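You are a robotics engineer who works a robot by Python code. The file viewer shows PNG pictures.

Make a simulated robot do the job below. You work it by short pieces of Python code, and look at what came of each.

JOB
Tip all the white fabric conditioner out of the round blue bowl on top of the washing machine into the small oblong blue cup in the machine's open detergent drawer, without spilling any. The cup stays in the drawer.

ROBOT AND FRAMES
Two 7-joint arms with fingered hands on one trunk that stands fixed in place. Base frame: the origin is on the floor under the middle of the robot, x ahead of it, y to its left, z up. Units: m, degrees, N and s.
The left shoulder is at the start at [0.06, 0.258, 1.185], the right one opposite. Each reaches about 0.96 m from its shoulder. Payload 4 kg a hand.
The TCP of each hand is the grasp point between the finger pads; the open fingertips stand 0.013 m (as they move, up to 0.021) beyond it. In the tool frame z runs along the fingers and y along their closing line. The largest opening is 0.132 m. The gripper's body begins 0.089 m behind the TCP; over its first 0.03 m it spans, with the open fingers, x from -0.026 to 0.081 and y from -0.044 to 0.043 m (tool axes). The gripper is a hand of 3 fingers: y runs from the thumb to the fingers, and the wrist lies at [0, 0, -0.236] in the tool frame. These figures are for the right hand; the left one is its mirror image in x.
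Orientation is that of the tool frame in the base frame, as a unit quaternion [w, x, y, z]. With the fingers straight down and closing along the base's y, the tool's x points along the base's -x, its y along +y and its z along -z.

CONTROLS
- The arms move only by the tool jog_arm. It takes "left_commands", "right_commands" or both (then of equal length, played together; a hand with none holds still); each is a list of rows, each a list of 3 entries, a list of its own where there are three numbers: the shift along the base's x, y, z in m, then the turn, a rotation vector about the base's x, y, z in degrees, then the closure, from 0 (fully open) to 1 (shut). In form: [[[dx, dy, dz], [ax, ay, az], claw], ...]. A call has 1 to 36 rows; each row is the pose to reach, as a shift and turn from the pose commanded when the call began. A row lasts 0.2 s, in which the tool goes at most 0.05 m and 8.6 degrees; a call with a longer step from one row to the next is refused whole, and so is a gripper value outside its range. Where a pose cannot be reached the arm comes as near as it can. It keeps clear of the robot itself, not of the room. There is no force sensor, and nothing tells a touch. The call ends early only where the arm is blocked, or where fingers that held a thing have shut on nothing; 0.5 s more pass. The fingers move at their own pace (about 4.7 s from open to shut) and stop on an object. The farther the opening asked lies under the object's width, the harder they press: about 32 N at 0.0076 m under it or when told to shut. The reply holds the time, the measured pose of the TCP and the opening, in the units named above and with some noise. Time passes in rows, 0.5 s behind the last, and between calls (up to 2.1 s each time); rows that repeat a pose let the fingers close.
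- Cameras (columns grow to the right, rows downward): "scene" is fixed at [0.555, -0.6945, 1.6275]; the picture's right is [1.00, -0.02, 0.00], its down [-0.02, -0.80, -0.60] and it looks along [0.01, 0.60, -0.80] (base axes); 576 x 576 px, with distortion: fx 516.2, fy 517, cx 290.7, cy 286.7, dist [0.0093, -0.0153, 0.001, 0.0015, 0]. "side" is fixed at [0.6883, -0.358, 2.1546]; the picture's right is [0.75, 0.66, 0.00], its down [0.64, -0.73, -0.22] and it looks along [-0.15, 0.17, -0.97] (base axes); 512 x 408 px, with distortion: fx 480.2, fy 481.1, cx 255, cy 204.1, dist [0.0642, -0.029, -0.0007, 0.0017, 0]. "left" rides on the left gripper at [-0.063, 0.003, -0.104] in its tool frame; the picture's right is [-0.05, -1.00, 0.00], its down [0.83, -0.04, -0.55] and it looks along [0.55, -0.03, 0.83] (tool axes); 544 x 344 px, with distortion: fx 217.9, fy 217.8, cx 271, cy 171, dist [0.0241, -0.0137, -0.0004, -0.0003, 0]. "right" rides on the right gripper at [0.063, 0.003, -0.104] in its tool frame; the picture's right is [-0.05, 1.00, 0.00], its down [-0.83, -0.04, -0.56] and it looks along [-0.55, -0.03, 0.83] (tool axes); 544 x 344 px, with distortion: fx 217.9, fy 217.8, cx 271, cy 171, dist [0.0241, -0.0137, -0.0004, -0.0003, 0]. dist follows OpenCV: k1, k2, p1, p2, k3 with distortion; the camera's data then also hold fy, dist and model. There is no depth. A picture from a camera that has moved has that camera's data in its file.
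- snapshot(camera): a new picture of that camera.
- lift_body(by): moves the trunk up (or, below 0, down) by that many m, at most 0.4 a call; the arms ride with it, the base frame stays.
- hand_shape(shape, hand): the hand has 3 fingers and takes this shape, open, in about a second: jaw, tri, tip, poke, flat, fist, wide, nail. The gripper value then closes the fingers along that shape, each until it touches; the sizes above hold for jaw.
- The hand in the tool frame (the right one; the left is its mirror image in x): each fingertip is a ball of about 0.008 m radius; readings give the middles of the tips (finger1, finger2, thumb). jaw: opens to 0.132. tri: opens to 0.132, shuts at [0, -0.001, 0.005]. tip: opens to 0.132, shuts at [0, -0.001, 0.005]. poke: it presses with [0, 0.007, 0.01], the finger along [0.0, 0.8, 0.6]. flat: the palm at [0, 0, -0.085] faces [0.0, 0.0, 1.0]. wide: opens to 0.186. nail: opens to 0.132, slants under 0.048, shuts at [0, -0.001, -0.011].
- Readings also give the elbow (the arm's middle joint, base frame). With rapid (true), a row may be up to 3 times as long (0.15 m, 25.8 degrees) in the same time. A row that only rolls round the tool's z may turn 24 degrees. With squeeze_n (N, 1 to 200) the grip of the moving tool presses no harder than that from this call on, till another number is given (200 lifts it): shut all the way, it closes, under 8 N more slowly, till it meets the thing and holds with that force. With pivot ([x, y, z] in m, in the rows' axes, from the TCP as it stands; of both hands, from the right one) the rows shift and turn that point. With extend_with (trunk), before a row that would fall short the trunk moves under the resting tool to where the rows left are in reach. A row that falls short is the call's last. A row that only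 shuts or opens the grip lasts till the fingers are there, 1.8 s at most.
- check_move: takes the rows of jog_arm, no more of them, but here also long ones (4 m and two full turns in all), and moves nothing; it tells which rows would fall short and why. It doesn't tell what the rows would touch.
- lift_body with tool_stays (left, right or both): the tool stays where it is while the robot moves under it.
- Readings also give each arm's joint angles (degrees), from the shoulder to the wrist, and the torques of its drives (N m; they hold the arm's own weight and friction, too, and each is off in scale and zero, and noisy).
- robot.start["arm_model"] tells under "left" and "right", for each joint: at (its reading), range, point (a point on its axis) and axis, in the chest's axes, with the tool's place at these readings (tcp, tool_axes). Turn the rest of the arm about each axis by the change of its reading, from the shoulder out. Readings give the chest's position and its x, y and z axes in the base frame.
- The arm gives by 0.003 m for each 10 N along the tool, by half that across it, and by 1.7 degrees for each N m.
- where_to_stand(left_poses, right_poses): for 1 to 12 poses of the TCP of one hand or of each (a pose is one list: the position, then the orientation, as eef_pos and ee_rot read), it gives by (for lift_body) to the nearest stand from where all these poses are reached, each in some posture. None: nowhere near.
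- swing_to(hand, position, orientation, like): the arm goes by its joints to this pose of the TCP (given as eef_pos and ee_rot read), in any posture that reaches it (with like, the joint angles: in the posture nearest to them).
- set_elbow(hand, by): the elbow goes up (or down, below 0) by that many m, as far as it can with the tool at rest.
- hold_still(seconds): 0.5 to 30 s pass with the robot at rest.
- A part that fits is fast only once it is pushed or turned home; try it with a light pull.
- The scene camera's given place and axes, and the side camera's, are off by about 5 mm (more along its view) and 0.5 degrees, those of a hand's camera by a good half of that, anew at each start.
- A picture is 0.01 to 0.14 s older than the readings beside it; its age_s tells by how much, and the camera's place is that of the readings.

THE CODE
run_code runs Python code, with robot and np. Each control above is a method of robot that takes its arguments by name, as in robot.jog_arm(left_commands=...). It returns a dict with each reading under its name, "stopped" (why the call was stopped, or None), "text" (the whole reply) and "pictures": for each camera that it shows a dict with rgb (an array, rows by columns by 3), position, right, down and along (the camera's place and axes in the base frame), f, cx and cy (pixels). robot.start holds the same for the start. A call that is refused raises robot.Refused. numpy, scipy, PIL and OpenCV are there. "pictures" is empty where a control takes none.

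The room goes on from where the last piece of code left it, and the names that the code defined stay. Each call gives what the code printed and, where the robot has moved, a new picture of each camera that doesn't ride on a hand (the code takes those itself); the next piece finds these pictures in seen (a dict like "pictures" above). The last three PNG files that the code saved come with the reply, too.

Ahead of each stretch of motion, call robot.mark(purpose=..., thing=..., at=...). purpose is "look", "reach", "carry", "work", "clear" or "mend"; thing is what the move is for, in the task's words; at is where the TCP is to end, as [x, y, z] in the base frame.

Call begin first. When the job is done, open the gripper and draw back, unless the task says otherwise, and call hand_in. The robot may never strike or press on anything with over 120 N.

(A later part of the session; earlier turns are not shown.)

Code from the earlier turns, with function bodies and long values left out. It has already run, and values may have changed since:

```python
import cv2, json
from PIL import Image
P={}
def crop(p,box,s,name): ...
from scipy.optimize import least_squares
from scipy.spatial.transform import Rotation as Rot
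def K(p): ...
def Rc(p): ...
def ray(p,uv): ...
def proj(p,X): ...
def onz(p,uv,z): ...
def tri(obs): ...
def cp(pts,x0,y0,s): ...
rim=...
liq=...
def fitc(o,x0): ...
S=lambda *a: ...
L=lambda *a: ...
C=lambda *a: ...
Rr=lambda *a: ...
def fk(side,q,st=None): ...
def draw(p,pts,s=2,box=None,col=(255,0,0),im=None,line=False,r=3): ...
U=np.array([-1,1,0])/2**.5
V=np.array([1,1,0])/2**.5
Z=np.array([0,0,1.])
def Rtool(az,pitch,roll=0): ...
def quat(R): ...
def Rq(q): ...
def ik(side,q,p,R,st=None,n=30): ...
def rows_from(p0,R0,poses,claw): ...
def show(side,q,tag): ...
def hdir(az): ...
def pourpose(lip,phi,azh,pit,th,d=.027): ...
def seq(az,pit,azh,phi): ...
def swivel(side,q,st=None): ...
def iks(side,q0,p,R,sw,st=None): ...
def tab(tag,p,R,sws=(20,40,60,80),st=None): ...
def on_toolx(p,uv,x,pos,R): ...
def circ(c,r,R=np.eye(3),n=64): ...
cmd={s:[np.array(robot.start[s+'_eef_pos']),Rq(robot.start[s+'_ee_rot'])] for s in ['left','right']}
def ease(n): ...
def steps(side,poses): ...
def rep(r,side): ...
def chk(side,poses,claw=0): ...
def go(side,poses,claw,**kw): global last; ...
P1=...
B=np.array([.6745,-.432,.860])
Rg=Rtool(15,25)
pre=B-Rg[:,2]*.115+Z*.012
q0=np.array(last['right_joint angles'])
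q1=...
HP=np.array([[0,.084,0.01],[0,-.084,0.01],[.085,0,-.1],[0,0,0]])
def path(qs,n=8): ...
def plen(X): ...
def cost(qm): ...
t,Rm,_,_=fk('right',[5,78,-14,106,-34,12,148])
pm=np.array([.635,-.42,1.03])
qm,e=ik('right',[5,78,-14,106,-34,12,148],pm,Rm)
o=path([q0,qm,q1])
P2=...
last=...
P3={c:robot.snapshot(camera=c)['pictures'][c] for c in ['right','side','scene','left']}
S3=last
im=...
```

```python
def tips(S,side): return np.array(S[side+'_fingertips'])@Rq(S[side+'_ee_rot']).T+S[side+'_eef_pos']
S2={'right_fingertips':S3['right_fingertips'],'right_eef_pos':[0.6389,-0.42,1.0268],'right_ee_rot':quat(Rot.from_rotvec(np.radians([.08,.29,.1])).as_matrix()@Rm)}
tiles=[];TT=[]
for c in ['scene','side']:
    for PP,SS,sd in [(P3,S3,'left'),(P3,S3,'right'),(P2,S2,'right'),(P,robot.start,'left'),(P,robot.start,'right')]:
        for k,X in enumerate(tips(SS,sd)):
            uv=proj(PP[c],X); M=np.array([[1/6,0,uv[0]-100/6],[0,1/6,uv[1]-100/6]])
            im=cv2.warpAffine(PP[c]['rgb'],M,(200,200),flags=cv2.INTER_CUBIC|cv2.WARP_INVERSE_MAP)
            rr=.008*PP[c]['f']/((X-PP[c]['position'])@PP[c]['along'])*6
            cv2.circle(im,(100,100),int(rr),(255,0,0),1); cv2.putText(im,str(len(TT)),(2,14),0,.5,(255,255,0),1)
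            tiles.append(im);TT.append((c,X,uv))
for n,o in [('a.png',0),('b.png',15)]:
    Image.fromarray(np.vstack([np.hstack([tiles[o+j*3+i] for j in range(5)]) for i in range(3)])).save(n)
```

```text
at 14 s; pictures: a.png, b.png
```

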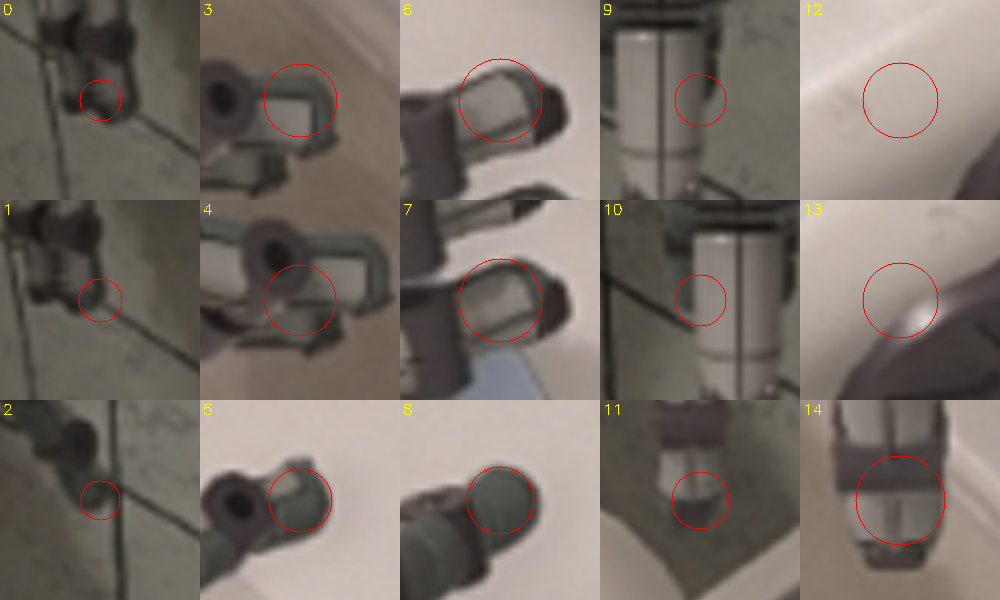

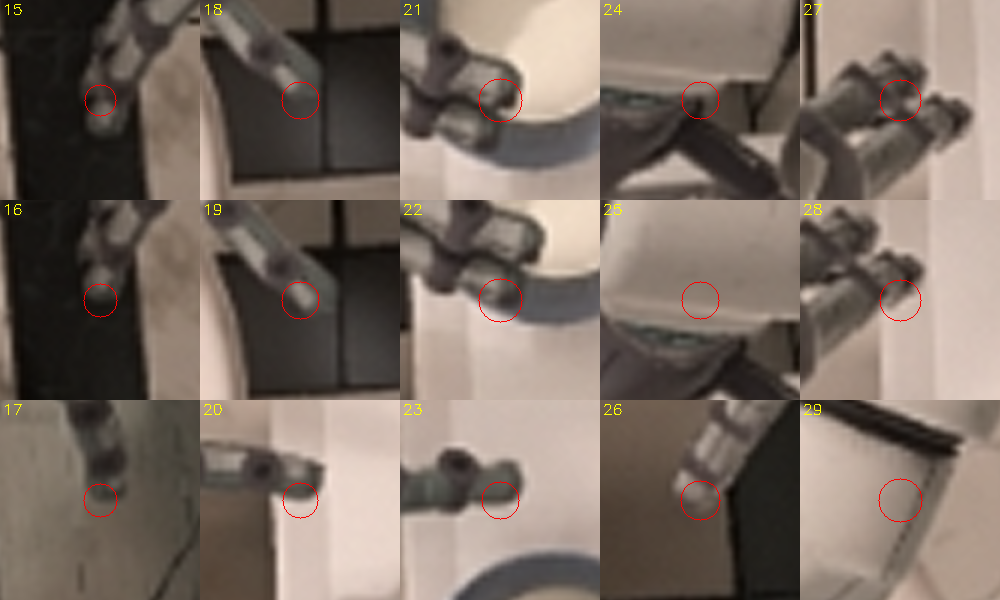

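```python
from scipy.ndimage import map_coordinates, gaussian_filter1d
VW={'sc':('scene',P3['scene']),'sd':('side',P3['side']),'l0':('left',P['left']),'l1':('left',P3['left']),'r0':('right',P['right']),'r2':('right',P2['right']),'r3':('right',P3['right'])}
sc=lambda *a:cp(a,255,155,8); sd=lambda *a:cp(a,310,130,10); l1=lambda *a:cp(a,220,120,7); l0=lambda *a:cp(a,100,0,6); r0=lambda *a:cp(a,444,50,7); h2=lambda *a:cp(a,0,0,2)
F={'pfr':dict(sc=sc(83,425),sd=sd(168,112),l1=l1(93,290),l0=l0(605,599)),
'pbr':dict(sc=sc(133,463),sd=sd(174,177),l1=l1(105,356),l0=l0(657,540)),
'pfl':dict(sc=sc(526,102),l1=l1(1035,323)),'pbl':dict(sc=sc(580,133),l1=l1(995,386)),
'hnr':dict(sc=sc(467,677),sd=sd(250,556),l1=l1(200,557),l0=l0(927,163),r0=r0(622,380)),
'hnl':dict(sc=sc(604,565),sd=sd(443,548),l1=l1(403,565),r0=r0(682,520)),
'hfr':dict(sc=sc(186,487),sd=sd(218,210),l0=l0(637,474)),'hfl':dict(sc=sc(325,383),sd=sd(412,205),l0=l0(456,295)),
'cnr':dict(l1=l1(235,518),l0=l0(874,160)),'cfl':dict(sc=sc(328,421),l0=l0(505,297),sd=sd(392,225)),
'wbr':dict(sc=h2(886,1150),r0=h2(410,381),r2=h2(575,571),r3=h2(820,184)),
'wfr':dict(sc=h2(409,712),sd=cp((125,459),180,100,4)),
'roll':dict(sd=cp((716,565),180,100,4),sc=h2(819,392))}
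TO={2:(-5,-3),1:(-12,-8),3:(0,8),5:(-2,5),6:(3,4),7:(5,-2),8:(4,0),11:(-5,-3),14:(-7,12),16:(0,-17),17:(8,-15),18:(5,-18),20:(2,-19),21:(0,-18),22:(0,-12),23:(2,-16),26:(-3,-10),28:(0,-18)}
def refine(p,pts,cen,w=3):
    g=p['rgb'].astype(float); g=g[...,0]; out=[]
    for a in pts:
        n=(a-cen)/np.linalg.norm(a-cen); t=np.arange(-w,w+.01,.1); xy=a+t[:,None]*n
        v=gaussian_filter1d(map_coordinates(g,[xy[:,1],xy[:,0]],order=3),5,order=1,mode='nearest'); out.append(xy[np.argmax(v)])
    return np.array(out)
RIM={'sc':rim['scene'],'sd':rim['side'],'r0':rim['right'],
'r2':refine(P2['right'],cp([(405,328),(470,348),(510,395),(523,450),(505,515),(430,557),(350,347),(320,385)],0,0,2),h2(417,443)),
'r3':np.r_[refine(P3['right'],cp([(555,68),(470,88),(640,88),(425,120),(672,115),(407,163),(685,150)],0,0,2),h2(546,158)),cp([(490,321),(235,243),(350,302),(650,299),(790,225)],170,60,5)]}
RIM['sd']=refine(P3['side'],RIM['sd'],RIM['sd'].mean(0),2)
RIM['sc']=np.r_[refine(P3['scene'],RIM['sc'][[0,1,2,4,5,6,9,10]],np.array([370,451.]),3),cp([(480,783),(170,620),(300,742)],315,395,8)]
CN=['scene','side','left','right']
def adj(p,x):
    R=Rc(p); q=dict(p); q['position']=p['position']+x[:3]@R
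    R2=Rot.from_rotvec(x[3:]).as_matrix()@R; q['right'],q['down'],q['along']=R2; return q
FN=list(F); HV=['l0','l1','r0','r2','r3']
def unpack(x):
    cal={c:x[6*i:6*i+6] for i,c in enumerate(CN)}; o=24
    nz={v:x[o+6*i:o+6*i+6] for i,v in enumerate(HV)}; o+=6*len(HV)
    return cal,nz,x[o:o+4],x[o+4:].reshape(-1,3)
def circres(p,uv,c,r,R=np.eye(3)):
    C=proj(p,circ(c,r,R,241)); out=[]
    for a in uv:
        i=np.argmin(((C[:-1]-a)**2).sum(1)); t=C[i+1]-C[i-1 if i else -2]; t/=np.linalg.norm(t); out.append(t[0]*(a-C[i])[1]-t[1]*(a-C[i])[0])
    return np.array(out)
def res(x,verbose=False):
    cal,nz,b,X=unpack(x); cam={v:adj(p,cal[c]+nz.get(v,0)) for v,(c,p) in VW.items()}; r=[]
    for c in CN: r+=list(cal[c]/(np.r_[.004,.004,.007,[np.radians(.45)]*3]*(1 if c in('scene','side') else .6)))
    for v in HV: r+=list(nz[v]/np.r_[[.0007]*3,[np.radians(.12)]*3])
    for n,Xi in zip(FN,X):
        for v,uv in F[n].items():
            e=proj(cam[v],Xi)-uv; r+=list(e/.6)
            if verbose and np.abs(e).max()>.9: print(n,v,e)
    for i,o in TO.items():
        c,Xi,uv=TT[i]; r+=list((proj(cam['sc' if c=='scene' else 'sd'],Xi)-uv-np.array(o)/6)/1.0)
    for v,uv in RIM.items():
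        e=circres(cam[v],uv,b[:3],b[3]); r+=list(e/.6)
        if verbose: print('rim',v,e.round(1))
    return np.array(r)
x0=np.r_[np.zeros(24+30),.675,-.432,.9,.06,np.ravel([tri([(VW[v][1],uv) for v,uv in F[n].items()])[0] for n in FN])]
s=least_squares(res,x0,x_scale=.003,loss='soft_l1'); res(s.x,True); CAL,nz,bowl,X=unpack(s.x); XB=s.x
for c in CN: print(c,CAL[c][:3],np.degrees(CAL[c][3:]))
print('bowl',bowl)
uvz=lambda X:np.array([X@U,X@V,X[2]])
for n,Xi in zip(FN,X): print(n,Xi,uvz(Xi))
```

```text
wbr r0 [-1.0935  0.1319]
rim sc [ 0.  -0.1 -0.2  0.1 -0.3  0.4  0.   0.1 -0.1  0.3  0.7]
rim sd [-0.6  0.1 -0.8  1.1  0.3  0.2 -0.4 -0.1]
rim r0 [ 0.4  0.3  0.2 -0.  -0.3 -0.4  0.2 -0.1]
rim r2 [-0.1  0.1 -1.4  0.  -0.1 -0.8  0.2 -1. ]
rim r3 [ 0.4  0.1  0.   0.3 -0.  -0.3  0.  -0.1  0.3  0.2  0.1  0.2]
scene [ 0.0013 -0.0004  0.0073] [ 0.0896 -0.0022 -0.2384]
side [ 0.0026 -0.0004 -0.0029] [0.3181 0.1939 0.0199]
left [-0.0007  0.0008 -0.0024] [ 0.0749  0.0484 -0.0349]
right [-0.0006  0.0011 -0.0011] [ 0.4578  0.0299 -0.1793]
bowl [ 0.6737 -0.4334  0.9001  0.0597]
pfr [0.5176 0.1518 0.8062] [-0.2587  0.4733  0.8062]
pbr [0.5332 0.1364 0.8059] [-0.2806  0.4735  0.8059]
pfl [0.6499 0.2834 0.806 ] [-0.2592  0.66    0.806 ]
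pbl [0.6651 0.2685 0.8064] [-0.2805  0.6601  0.8064]
hnr [0.6223 0.0658 0.7907] [-0.3935  0.4865  0.7907]
hnl [0.6623 0.1059 0.7916] [-0.3935  0.5432  0.7916]
hfr [0.5465 0.145  0.7868] [-0.2839  0.489   0.7868]
hfl [0.5876 0.1866 0.786 ] [-0.2835  0.5474  0.786 ]
cnr [0.6226 0.0785 0.7832] [-0.3848  0.4958  0.7832]
cfl [0.5875 0.1761 0.7814] [-0.2909  0.5399  0.7814]
wbr [ 0.761  -0.5828  0.8311] [-0.9502  0.126   0.8311]
wfr [ 0.4161 -0.241   0.8367] [-0.4646  0.1238  0.8367]
roll [ 0.7603 -0.0793  1.0496] [-0.5937  0.4816  1.0496]
at 14 s; pictures: none, as the robot has not moved
```

```python
def cam(c,p=None):
    p=p or robot.snapshot(camera=c)['pictures'][c]; return adj(p,CAL[c])
BR=bowl[:3].copy(); RR=bowl[3]
A={v:cam(c,p) for v,(c,p) in VW.items()}
def fitzr(obs):
    s=least_squares(lambda x:np.concatenate([circres(A[v],uv,[BR[0],BR[1],x[0]],x[1]) for v,uv in obs.items()]),[.84,.044],x_scale=.003); return s.x,s.fun.round(1)
print('liquid',fitzr({'sc':liq['scene'],'sd':liq['side'],'r0':liq['right'],'r3':cp([(530,156),(400,190),(650,185),(335,260),(712,245)],170,60,5)}))
print('foot',fitzr({'r0':cp([(510,152),(420,165),(600,168)],220,115,10),'sc':cp([(420,812),(340,800)],315,395,8),'r3':cp([(520,494),(420,478),(610,478),(670,440),(370,440)],170,60,5)}))
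for v,uv in [('sc',cp([(213,958),(870,415)],255,155,8)),('sd',cp([(0,672),(725,630)],310,130,10)),('l0',cp([(532,0),(760,295)],0,0,2)),('l1',cp([(0,685),(850,708)],220,120,7))]:
    print(v,[[uvz(a).round(3) for a in onz(A[v],uv,z)] for z in (.82,.83)])
AL=20; Rg=Rtool(15,AL); G=BR-hdir(15)*.011-Z*.030+Rg[:,1]*.0006
a=cmd['right'][0].copy()
ps=[(a+(G-a)*np.array([s,s,1-(1-s)**1.4]),Rtool(15,25+(AL-25)*s)) for s in ease(11)]
full=[ps[4],ps[-1],(G+Z*.05,Rg),(np.array([.57,-.2,.92]),Rtool(38,AL))]+[pourpose([.605,.127,np.interp(th,[0,50,80],[.94,.865,.835])],135,60,AL,th,.03) for th in range(0,121,10)]
t=chk('right',full); print(t)
if t.startswith('every row'):
    robot.mark(purpose='reach',thing='round blue bowl',at=list(map(float,G)))
    go('right',ps,0)
    P4={c:cam(c) for c in ['right','scene']}; S4=last
    Image.fromarray(draw(P4['right'],circ(BR,RR),2,line=True)).save('a.png')
    crop(P4['scene'],(270,375,450,545),5,'b.png')
```

```text
liquid (array([0.8453, 0.0441]), array([-0. ,  0.9, -0.5,  0.6, -1. , -0.3, -1. ,  0.8,  0.4, -0.1, -0.3,  0.7,  0.4, -0.4, -0.4, -0.2,  0.3,  0. , -0.4, -0.1,  0.3,  0.1,  0.5,
       -0.6,  0.6]))
foot (array([0.8369, 0.0471]), array([ 0.6,  0.5,  0.7,  0.1,  0.5,  0. ,  0.3,  0.1, -0.8, -1.2]))
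sc [[array([-0.427,  0.354,  0.82 ]), array([-0.425,  0.615,  0.82 ])], [array([-0.433,  0.348,  0.83 ]), array([-0.431,  0.606,  0.83 ])]]
sd [[array([-0.429,  0.408,  0.82 ]), array([-0.43 ,  0.614,  0.82 ])], [array([-0.431,  0.406,  0.83 ]), array([-0.432,  0.611,  0.83 ])]]
l0 [[array([-0.428,  0.495,  0.82 ]), array([-0.437,  0.2  ,  0.82 ])], [array([-0.427,  0.495,  0.83 ]), array([-0.437,  0.208,  0.83 ])]]
l1 [[array([-0.415,  0.435,  0.82 ]), array([-0.414,  0.667,  0.82 ])], [array([-0.392,  0.439,  0.83 ]), array([-0.391,  0.659,  0.83 ])]]
every row is in reach
right fingertips at the last pose, as now bent (base frame): [[0.591, 0.18, 0.957], [0.599, 0.161, 0.97], [0.618, 0.092, 0.839]]
stopped None t 16.8 pos [0.6634, -0.4365, 0.8694] err [ 0.0002  0.0003 -0.0007] [-0.19  0.09 -0.12] gap 0.1319 
 q [2.9, 38.2, 3.5, 108.8, 49.5, -31.7, 79.0] elbow [0.0651, -0.4682, 0.9189] chest [0.0244, 0.0007, 1.1901] 
 tips [[0.0124, 0.0737, 0.0059], [-0.0121, 0.0736, 0.0048], [0.0002, -0.0749, 0.0045]] tq [9.82, 11.05, 6.49, 7.94, -0.72, 0.62, -0.07]
at 17 s; pictures: scene, side, a.png, b.png
```

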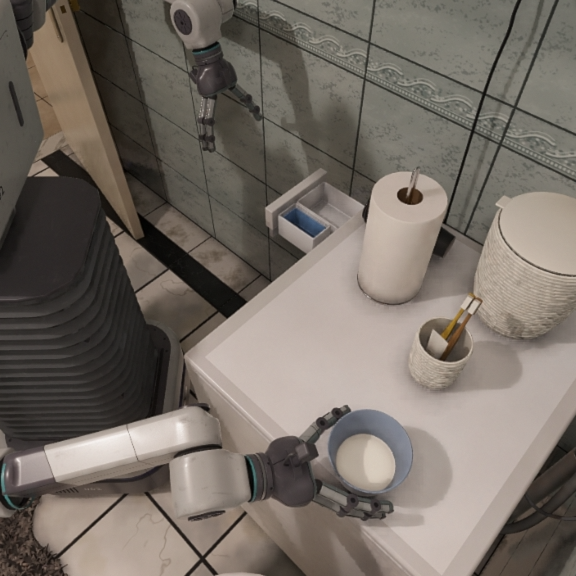

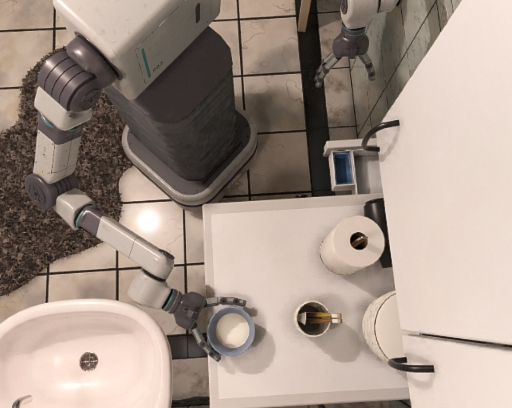

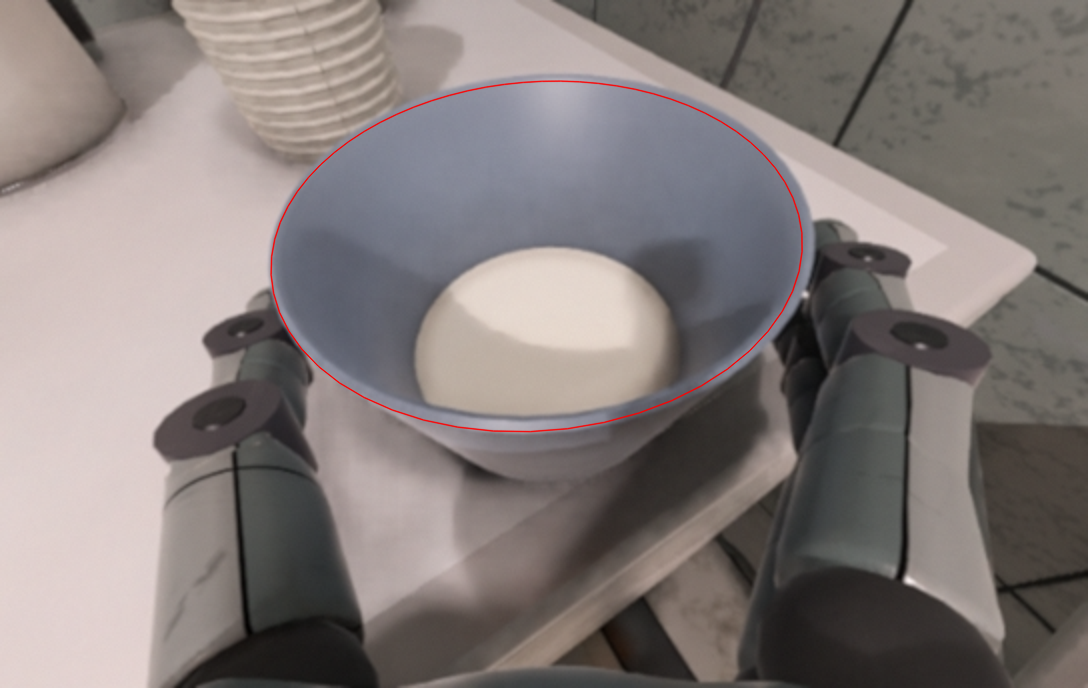

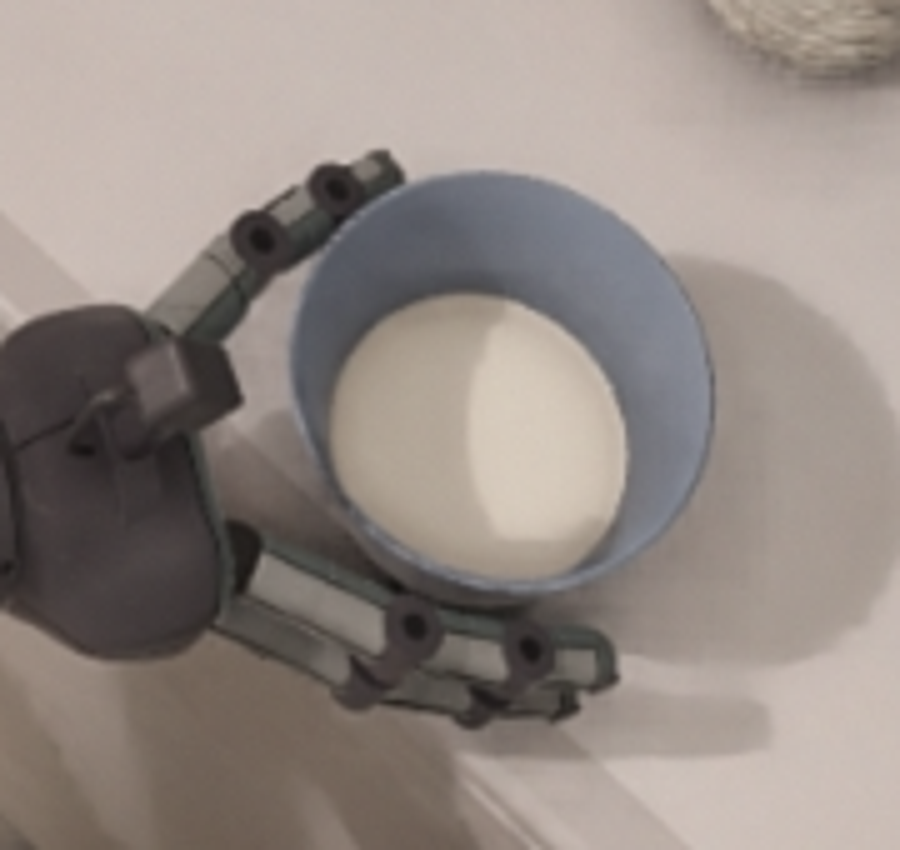

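```python
go('right',[tuple(cmd['right'])],1,squeeze_n=15)
print(last['text'][-400:])
P5={c:cam(c) for c in ['right','scene']}; S5=last
Image.fromarray(draw(P5['right'],circ(BR,RR),2,line=True)).save('a.png')
crop(P5['scene'],(270,375,450,545),5,'b.png')
```

```text
stopped None t 19.1 pos [0.6634, -0.4366, 0.8691] err [ 0.0002  0.0002 -0.001 ] [-0.3   0.18 -0.18] gap 0.1001 
 q [2.9, 38.2, 3.5, 108.8, 49.5, -31.7, 79.0] elbow [0.0651, -0.4682, 0.9189] chest [0.0237, 0.0001, 1.1896] 
 tips [[0.0122, 0.0591, 0.0064], [-0.0118, 0.0546, 0.0056], [-0.0003, -0.058, 0.0045]] tq [10.0, 11.35, 6.79, 8.31, -0.63, 0.91, -0.12]
t_joint angles: [2.9, 38.2, 3.5, 108.8, 49.5, -31.7, 79.0]
right_joint torques: [10.0, 11.35, 6.79, 8.31, -0.63, 0.91, -0.12]
right_elbow: [0.0651, -0.4682, 0.9189]
right joints allow a turn about the tool's z of: [140.0, -360.0]
trunk travel left (down, up): [-0.219, 0.243]
chest position: [0.0237, 0.0001, 1.1896]
chest axes: [[0.9879, 0.0, -0.1549], [0.0, 1.0, -0.0003], [0.1549, 0.0003, 0.9879]]
at 19 s; pictures: scene, side, a.png, b.png
```

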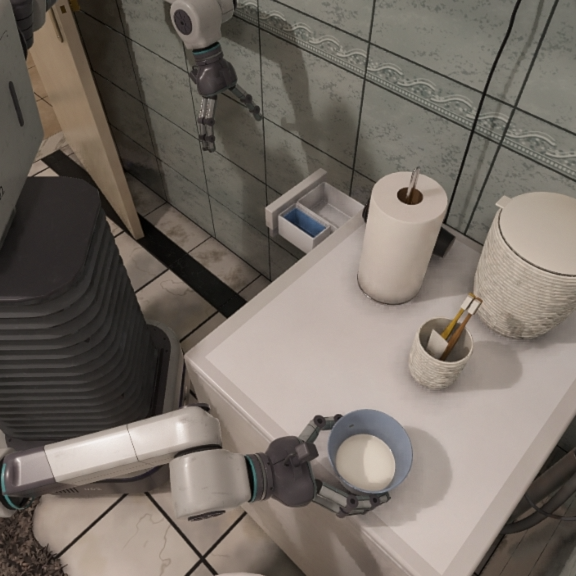

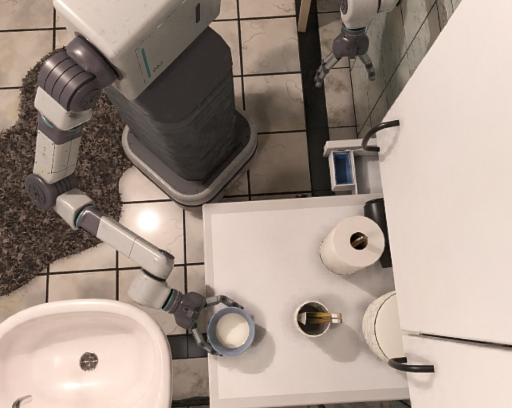

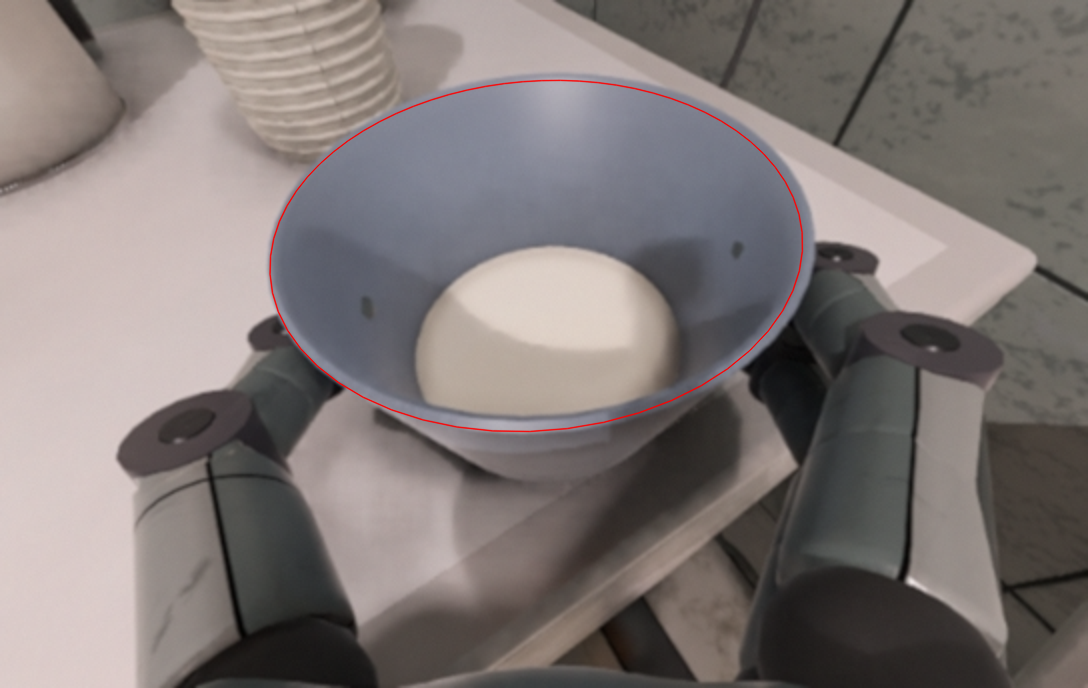

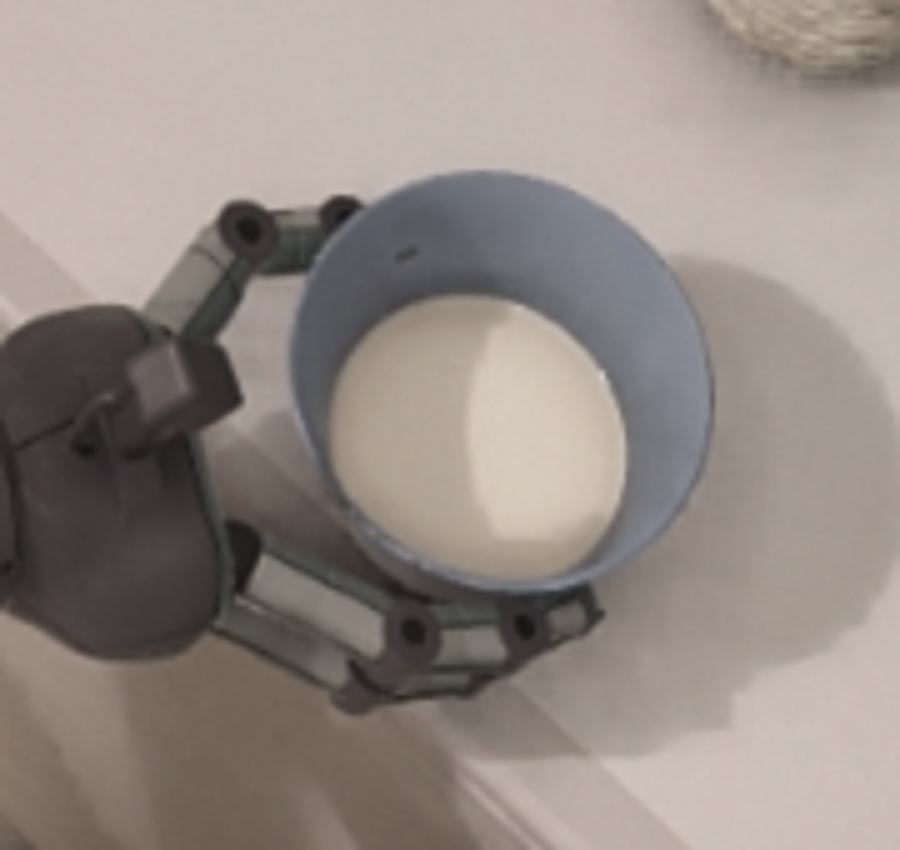

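```python
LIP0=U*(-.340)+V*.5165
robot.mark(purpose='carry',thing='round blue bowl',at=[.63,.085,.915])
a=cmd['right'][0].copy()
ps=[(a+Z*.04*s+np.array([-.008,.015,0])*s*s,Rg) for s in ease(7)]
go('right',ps,1)
P6={c:cam(c) for c in ['right','scene']}; S6=last
im=np.vstack([P5['right']['rgb'],P6['right']['rgb']])
Image.fromarray(im).resize((816,1032),Image.BICUBIC).save('a.png')
crop(P6['scene'],(270,365,450,535),5,'b.png')
d=np.dstack([P5['right']['rgb'][...,0],P6['right']['rgb'][...,0],P6['right']['rgb'][...,0]])
Image.fromarray(d).resize((1088,688),Image.BICUBIC).save('c.png')
```

```text
stopped None t 20.9 pos [0.6557, -0.4216, 0.9107] err [0.0005 0.0002 0.0006] [-0.3   0.18 -0.18] gap 0.0985 
 q [2.6, 37.3, 5.7, 115.1, 45.1, -37.3, 84.2] elbow [0.0631, -0.4667, 0.9151] chest [0.0237, 0.0001, 1.1896] 
 tips [[0.0122, 0.0591, 0.0064], [-0.0118, 0.0547, 0.005], [-0.0004, -0.0591, 0.0036]] tq [9.45, 11.02, 6.94, 8.45, -0.71, 0.98, -0.09]
at 21 s; pictures: scene, side, a.png, b.png, c.png
```

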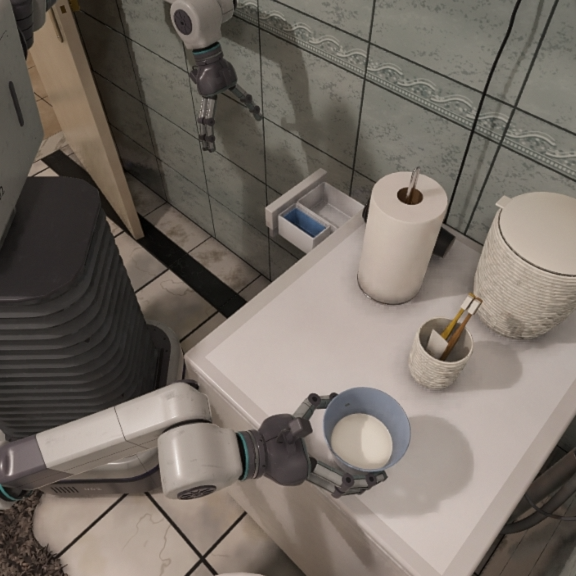

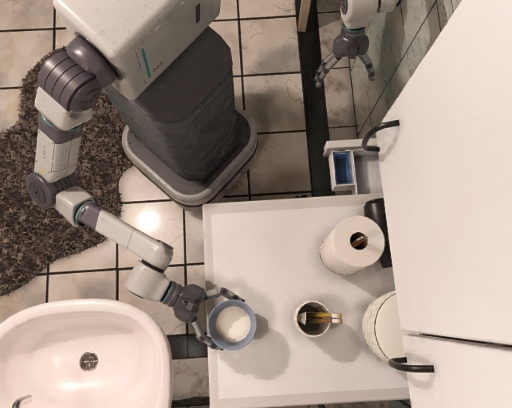

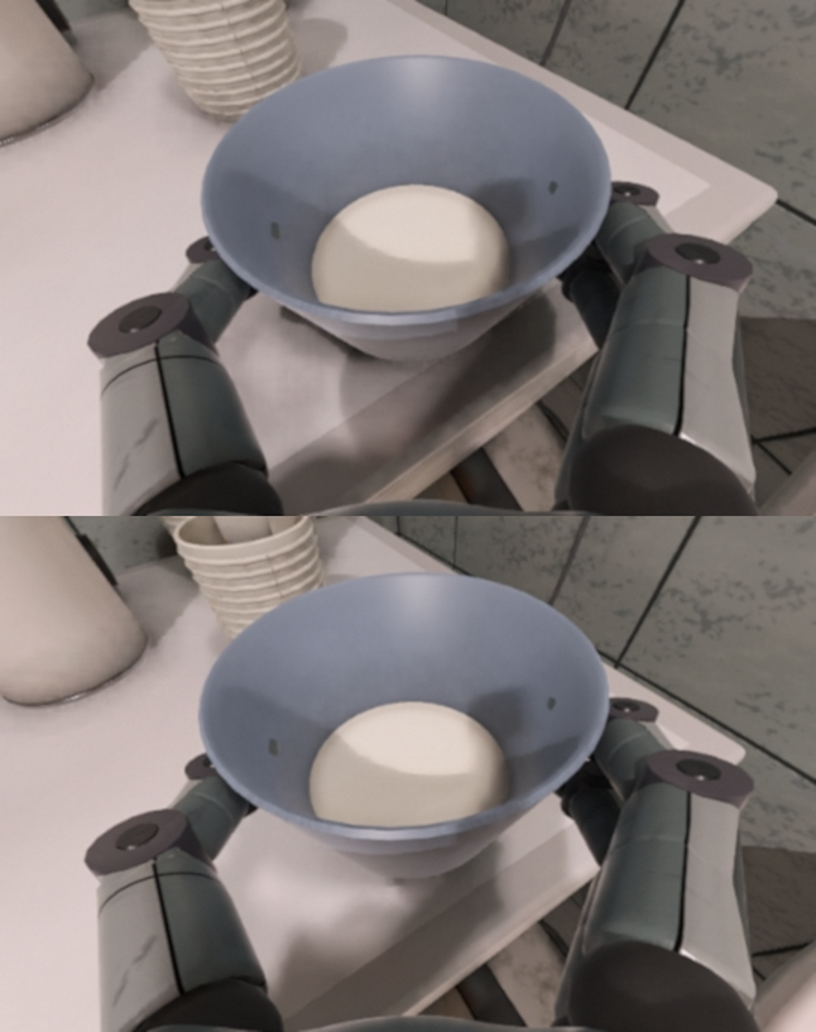

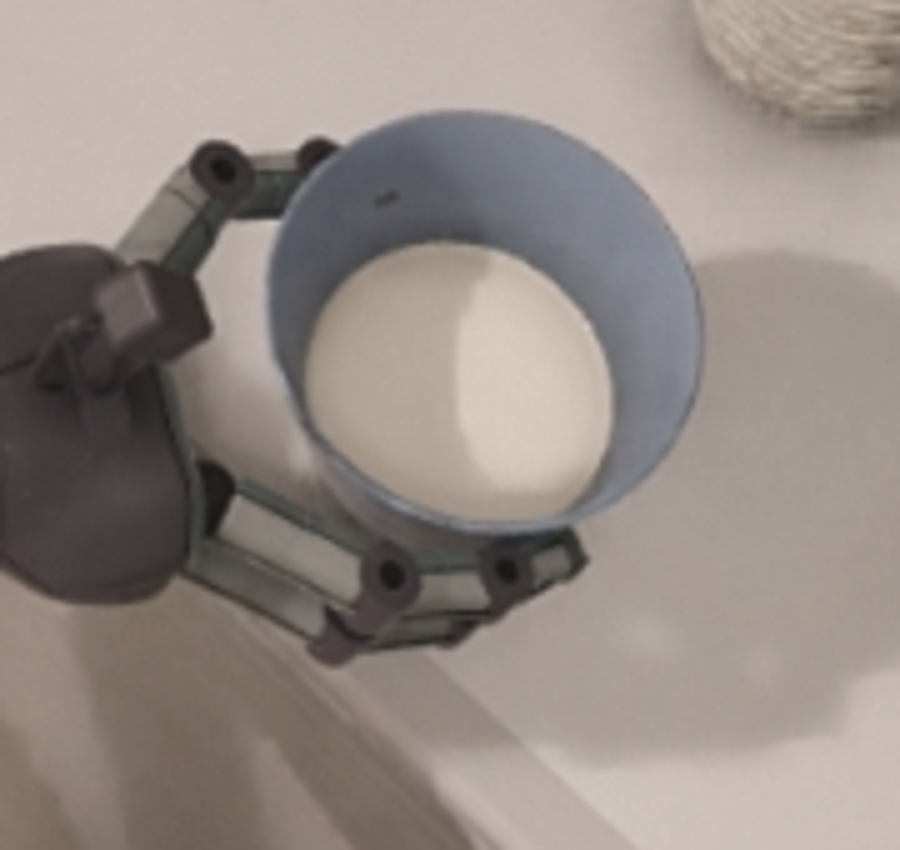

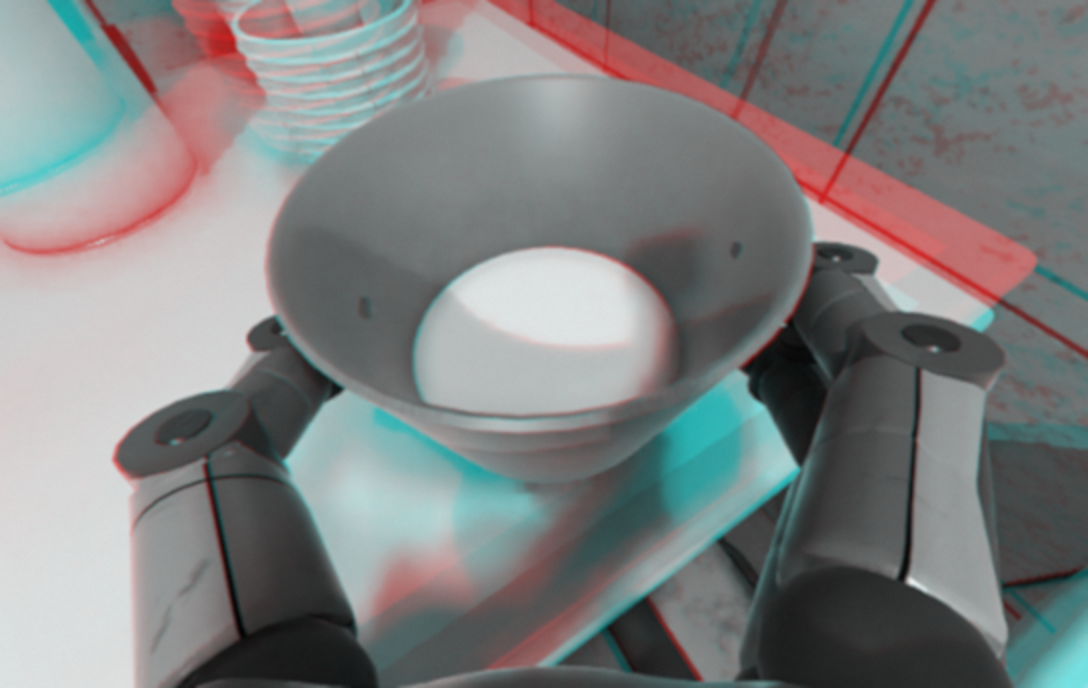

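```python
crop(A['l1'],(210,190,380,310),6,'a.png')
crop(A['sd'],(330,175,410,275),10,'b.png')
crop(A['sc'],(335,175,395,245),12,'c.png')
```

```text
at 21 s; pictures: a.png, b.png, c.png
```

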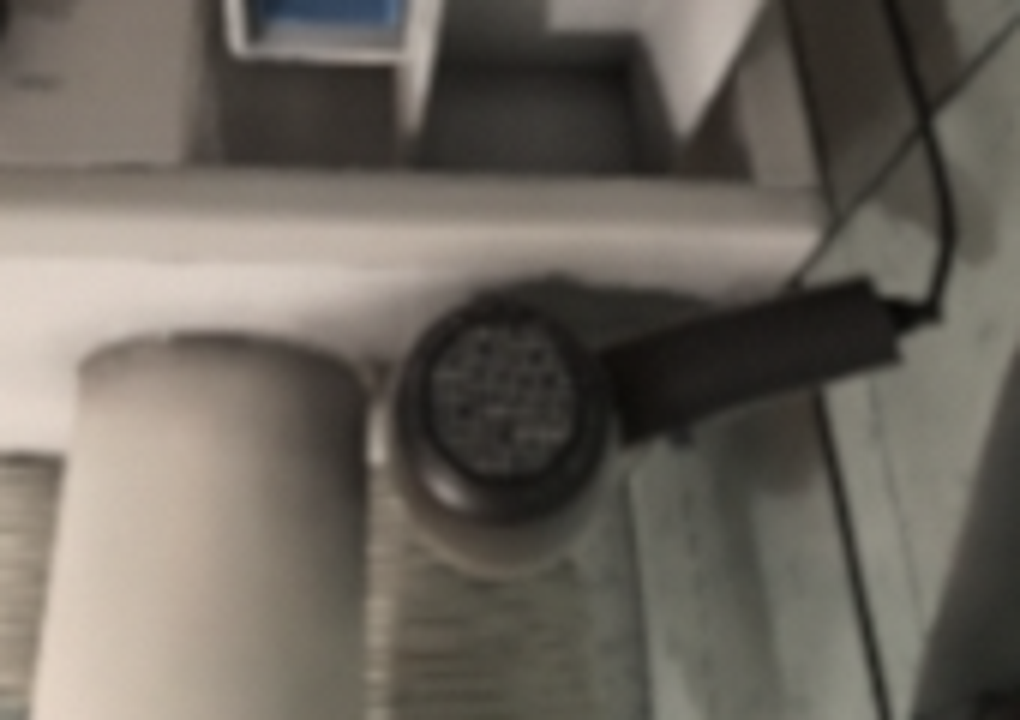

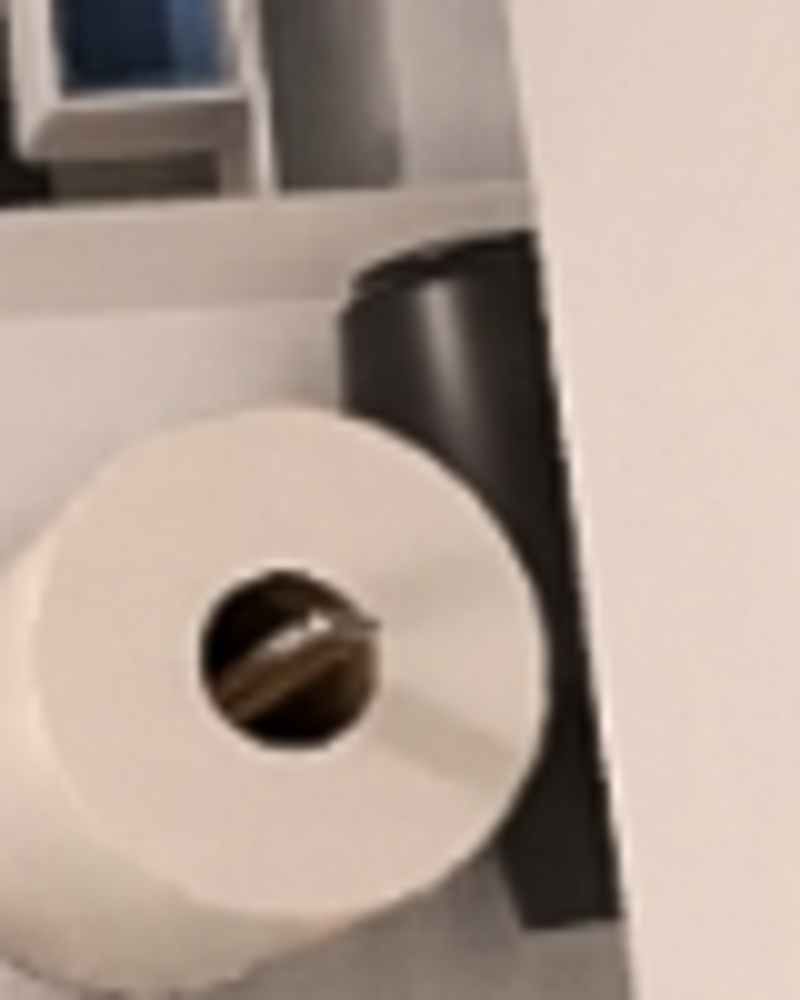

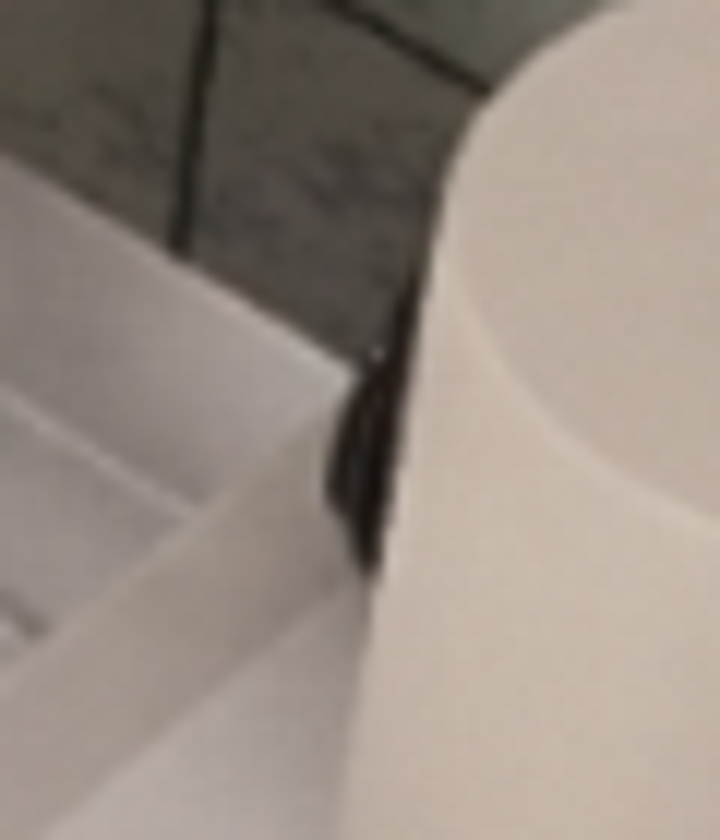

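```python
def onu(p,uv,u):
    d=np.atleast_2d(ray(p,uv)); t=(u-p['position']@U)/(d@U); return p['position']+d*t[:,None]
W=np.array([U,V,Z])
for u in [-.455,-.47]:
    print(u,(onu(A['l1'],cp([(503,397),(418,397),(590,397),(503,485),(390,420),(500,527)],210,190,6),u)@W.T).round(3).tolist())
for z in [.87,.895]:
    print(z,(onz(A['sd'],cp([(355,280),(450,240),(530,232),(340,320)],330,175,10),z)@W.T).round(3).tolist(),(onz(A['sc'],cp([(326,475)],335,175,12),z)@W.T).round(3))
print('edge',(onu(A['l1'],cp([(200,166),(200,215),(200,262)],210,190,6),-.428)@W.T).round(3).tolist(),(onu(A['l1'],cp([(200,262)],210,190,6),-.463)@W.T).round(3))
# volume model
g=np.mgrid[-.06:.06:.001,-.06:.06:.001,-.0655:0:.001].reshape(3,-1).T
g=g[np.hypot(g[:,0],g[:,1])<.0585+g[:,2]*.262]
print('V',(g[:,2]<-.055).sum()/1000)
print([(th,round(((-(g[:,0]-.0585)*np.sin(np.radians(th))+g[:,2]*np.cos(np.radians(th)))<0).sum()/1000)) for th in range(45,80,3)])
# bowl in tool
ct=Rg.T@(BR+Z*.001-G)+np.array([0,.0004,0]); at=Rg.T@Z; RR=.0603
def pp(lip,phi,azh,th):
    f=hdir(phi); l=np.cross(Z,f); T=Rot.from_rotvec(l*np.radians(th)).as_matrix()
    R=Rtool(azh,AL); ax=R@at; R=Rot.from_rotvec(np.cross(ax,Z)).as_matrix()@R
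    return np.array(lip)-T@(f*RR+R@ct),T@R
def seg(a,b,r,n=6): return [np.r_[np.array(a)+(np.array(b)-a)*s,r] for s in np.linspace(0,1,n)]
def body():
    Rb=Rot.align_vectors([at],[Z])[0].as_matrix()
    bw=np.vstack([np.c_[circ(ct+at*h,RR+h*.21,Rb,48),np.zeros(48)] for h in np.linspace(-.069,0,10)]+[np.c_[circ(ct-at*.069,r,Rb,48),np.zeros(48)] for r in np.arange(0,.046,.004)])
    hd=[]
    for x,sg in [(0,-1),(.012,1),(-.012,1)]:
        hd+=seg([x,sg*.059,.005],[x,sg*.064,-.013],.0105)+seg([x,sg*.064,-.013],[x,sg*.063,-.048],.012)+seg([x,sg*.063,-.048],[x,sg*.033,-.09],.012)
    hd+=seg([0,-.02,-.11],[0,.02,-.11],.032)+seg([0,0,-.12],[0,0,-.2],.045)+seg([0,0,-.2],[0,0,-.24],.06)+seg([.03,0,-.12],[.07,0,-.112],.018)
    return bw,np.array(hd)
def boxd(X,lo,hi):
    d=np.maximum(np.array(lo)-X,X-np.array(hi)); return np.linalg.norm(np.maximum(d,0),axis=1)+np.minimum(d.max(1),0)
def cyld(rad,ax): d=np.c_[rad,ax]; return np.linalg.norm(np.maximum(d,0),axis=1)+np.minimum(d.max(1),0)
LT=tips(last,'left')@W.T
def clear(p,R):
    out={}
    for nm,b in zip('BH',body()):
        X=(b[:,:3]@R.T+p)@W.T; r=b[:,3]
        ob={'wash':boxd(X,[-.98,.1,0],[-.427,.67,.833]),'panel':boxd(X,[-.282,.472,.7],[-.258,.66,.807]),'tray':boxd(X,[-.43,.486,.7],[-.28,.64,.792]),
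        'dryer':cyld(np.hypot(X[:,1]-.582,X[:,2]-.87)-.039,X[:,0]+.456),'roll':cyld(np.hypot(X[:,0]+.594,X[:,1]-.482)-.062,X[:,2]-1.11),
        'left':np.min([np.linalg.norm(X-t,axis=1) for t in LT],axis=0)-.012}
        for k,d in ob.items(): out[nm+k]=(d-r).min()
    return out
def cl(p,R,lim=.03): return {k:int(round(v*1000)) for k,v in clear(p,R).items() if v<lim}
for phi,azh in [(135,60),(120,55)]:
    print(phi)
    for th,u,z in [(0,-.30,.93),(15,-.305,.905),(30,-.315,.88),(45,-.325,.855),(55,-.33,.84),(62,-.335,.835),(70,-.34,.83),(80,-.345,.825),(100,-.345,.82),(110,-.345,.82)]:
        print(th,u,z,cl(*pp(np.array([u,.5165,z])@W,phi,azh,th)))
```

```text
-0.455 [[-0.455, 0.578, 0.876], [-0.455, 0.551, 0.877], [-0.455, 0.606, 0.875], [-0.455, 0.577, 0.902], [-0.455, 0.542, 0.884], [-0.455, 0.575, 0.914]]
-0.47 [[-0.47, 0.58, 0.872], [-0.47, 0.552, 0.873], [-0.47, 0.609, 0.871], [-0.47, 0.579, 0.899], [-0.47, 0.543, 0.88], [-0.47, 0.577, 0.911]]
0.87 [[-0.466, 0.551, 0.87], [-0.457, 0.578, 0.87], [-0.456, 0.6, 0.87], [-0.477, 0.545, 0.87]] [-0.465  0.551  0.87 ]
0.895 [[-0.472, 0.545, 0.895], [-0.462, 0.571, 0.895], [-0.462, 0.593, 0.895], [-0.482, 0.539, 0.895]] [-0.479  0.53   0.895]
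edge [[-0.428, 0.477, 0.812], [-0.428, 0.479, 0.829], [-0.428, 0.48, 0.845]] [[-0.463  0.477  0.832]]
V 62.871
[(45, 102), (48, 82), (51, 67), (54, 53), (57, 41), (60, 30), (63, 21), (66, 14), (69, 8), (72, 3), (75, 0), (78, 0)]
135
0 -0.3 0.93 {}
15 -0.305 0.905 {'Hdryer': 24}
30 -0.315 0.88 {'Bwash': 28, 'Bdryer': 20, 'Hdryer': 22}
45 -0.325 0.855 {'Bwash': 19, 'Btray': 24, 'Bdryer': 12, 'Hdryer': 25}
55 -0.33 0.84 {'Bwash': 14, 'Btray': 20, 'Bdryer': 13, 'Htray': 23}
62 -0.335 0.835 {'Bwash': 13, 'Btray': 23, 'Bdryer': 15, 'Htray': 22}
70 -0.34 0.83 {'Bwash': 12, 'Btray': 28, 'Bdryer': 19, 'Htray': 21}
80 -0.345 0.825 {'Bwash': 10, 'Bdryer': 28, 'Htray': 22}
100 -0.345 0.82 {'Bwash': 21, 'Btray': 28, 'Htray': 26}
110 -0.345 0.82 {'Btray': 28}
120
0 -0.3 0.93 {}
15 -0.305 0.905 {}
30 -0.315 0.88 {'Bwash': 24}
45 -0.325 0.855 {'Bwash': 13, 'Btray': 24, 'Bdryer': 23}
55 -0.33 0.84 {'Bwash': 8, 'Btray': 20, 'Bdryer': 21, 'Htray': 27}
62 -0.335 0.835 {'Bwash': 6, 'Btray': 23, 'Bdryer': 19, 'Htray': 26}
70 -0.34 0.83 {'Bwash': 6, 'Btray': 28, 'Bdryer': 19, 'Htray': 26}
80 -0.345 0.825 {'Bwash': 6, 'Bdryer': 23, 'Htray': 27}
100 -0.345 0.82 {'Bwash': 22, 'Btray': 28}
110 -0.345 0.82 {'Btray': 28}
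at 21 s; pictures: none, as the robot has not moved
```

```python
PHI,AZH,VC=135,60,.5165
pe,Re=pp(np.array([-.322,VC,.868])@W,PHI,AZH,38)
a=cmd['right'][0].copy(); b=np.array([.61,-.27,.925]); c=np.array([.53,-.02,.925])
def sm(x): x=np.clip(x,0,1); return x*x*(3-2*x)
ps=[]
for s in ease(30):
    p=(1-s)**3*a+3*s*(1-s)**2*b+3*s*s*(1-s)*c+s**3*pe
    ps.append((p,pp([0,0,0],PHI,15+(AZH-15)*s,38*np.clip((s-.55)/.45,0,1)**1.6)[1]))
mins={}
for p,R in ps:
    for k,v in clear(p,R).items(): mins[k]=min(mins.get(k,1),v)
t=chk('right',ps,1); print({k:round(v,3) for k,v in mins.items()},steps('right',ps),t)
if t.startswith('every row') and min(mins.values())>.012 and min(mins['Broll'],mins['Hroll'])>.03:
    robot.mark(purpose='carry',thing='round blue bowl',at=list(map(float,pe)))
    go('right',ps,1)
    Rb=Rot.align_vectors([at],[Z])[0].as_matrix()
    def look():
        Q={c:cam(c) for c in CN}
        p,R=cmd['right']; rimw=circ(p+R@ct,RR,R@Rb,181); lip=rimw[np.argmin(rimw[:,2])]
        cupw=np.array([[-.383,.497,.782],[-.293,.497,.782],[-.293,.537,.782],[-.383,.537,.782],[-.383,.497,.782]])@W
        for c,box,s,n in [('left',(180,150,360,344),5,'a.png'),('right',(0,0,544,344),2,'b.png'),('scene',(240,120,390,270),6,'c.png')]:
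            im=draw(Q[c],rimw[::6],s,box,r=1); im=draw(Q[c],cupw,s,box,im=im,col=(0,255,0),r=2)
            im=draw(Q[c],[np.r_[lip[:2],z] for z in np.linspace(.782,lip[2],5)],s,box,im=im,col=(255,255,0),r=1)
            Image.fromarray(im[::-1,::-1] if c=='left' else im).save(n)
        return Q
    Q=look()
```

```text
{'Bwash': np.float64(0.023), 'Bpanel': np.float64(0.072), 'Btray': np.float64(0.031), 'Bdryer': np.float64(0.014), 'Broll': np.float64(0.048), 'Bleft': np.float64(0.184), 'Hwash': np.float64(0.054), 'Hpanel': np.float64(0.062), 'Htray': np.float64(0.043), 'Hdryer': np.float64(0.024), 'Hroll': np.float64(0.056), 'Hleft': np.float64(0.187)} (np.float64(0.028776667882130152), np.float64(4.300257453987964)) every row is in reach
right fingertips at the last pose, as now bent (base frame): [[0.678, 0.072, 0.923], [0.679, 0.057, 0.904], [0.594, 0.105, 0.846]]
stopped None t 27.2 pos [0.6339, 0.0811, 0.8829] err [-0.0003 -0.0002  0.0003] [-0.05 -0.09 -0.18] gap 0.098 
 q [30.2, 13.3, -49.0, 105.2, 12.3, -44.1, 63.2] elbow [0.2022, -0.3143, 0.8818] chest [0.0251, 0.0021, 1.1891] 
 tips [[0.0122, 0.0591, 0.0064], [-0.0118, 0.0547, 0.005], [-0.0004, -0.0591, 0.0036]] tq [13.97, -3.25, 4.62, 9.81, -1.01, 0.92, -0.07]
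at 28 s; pictures: scene, side, a.png, b.png, c.png
```

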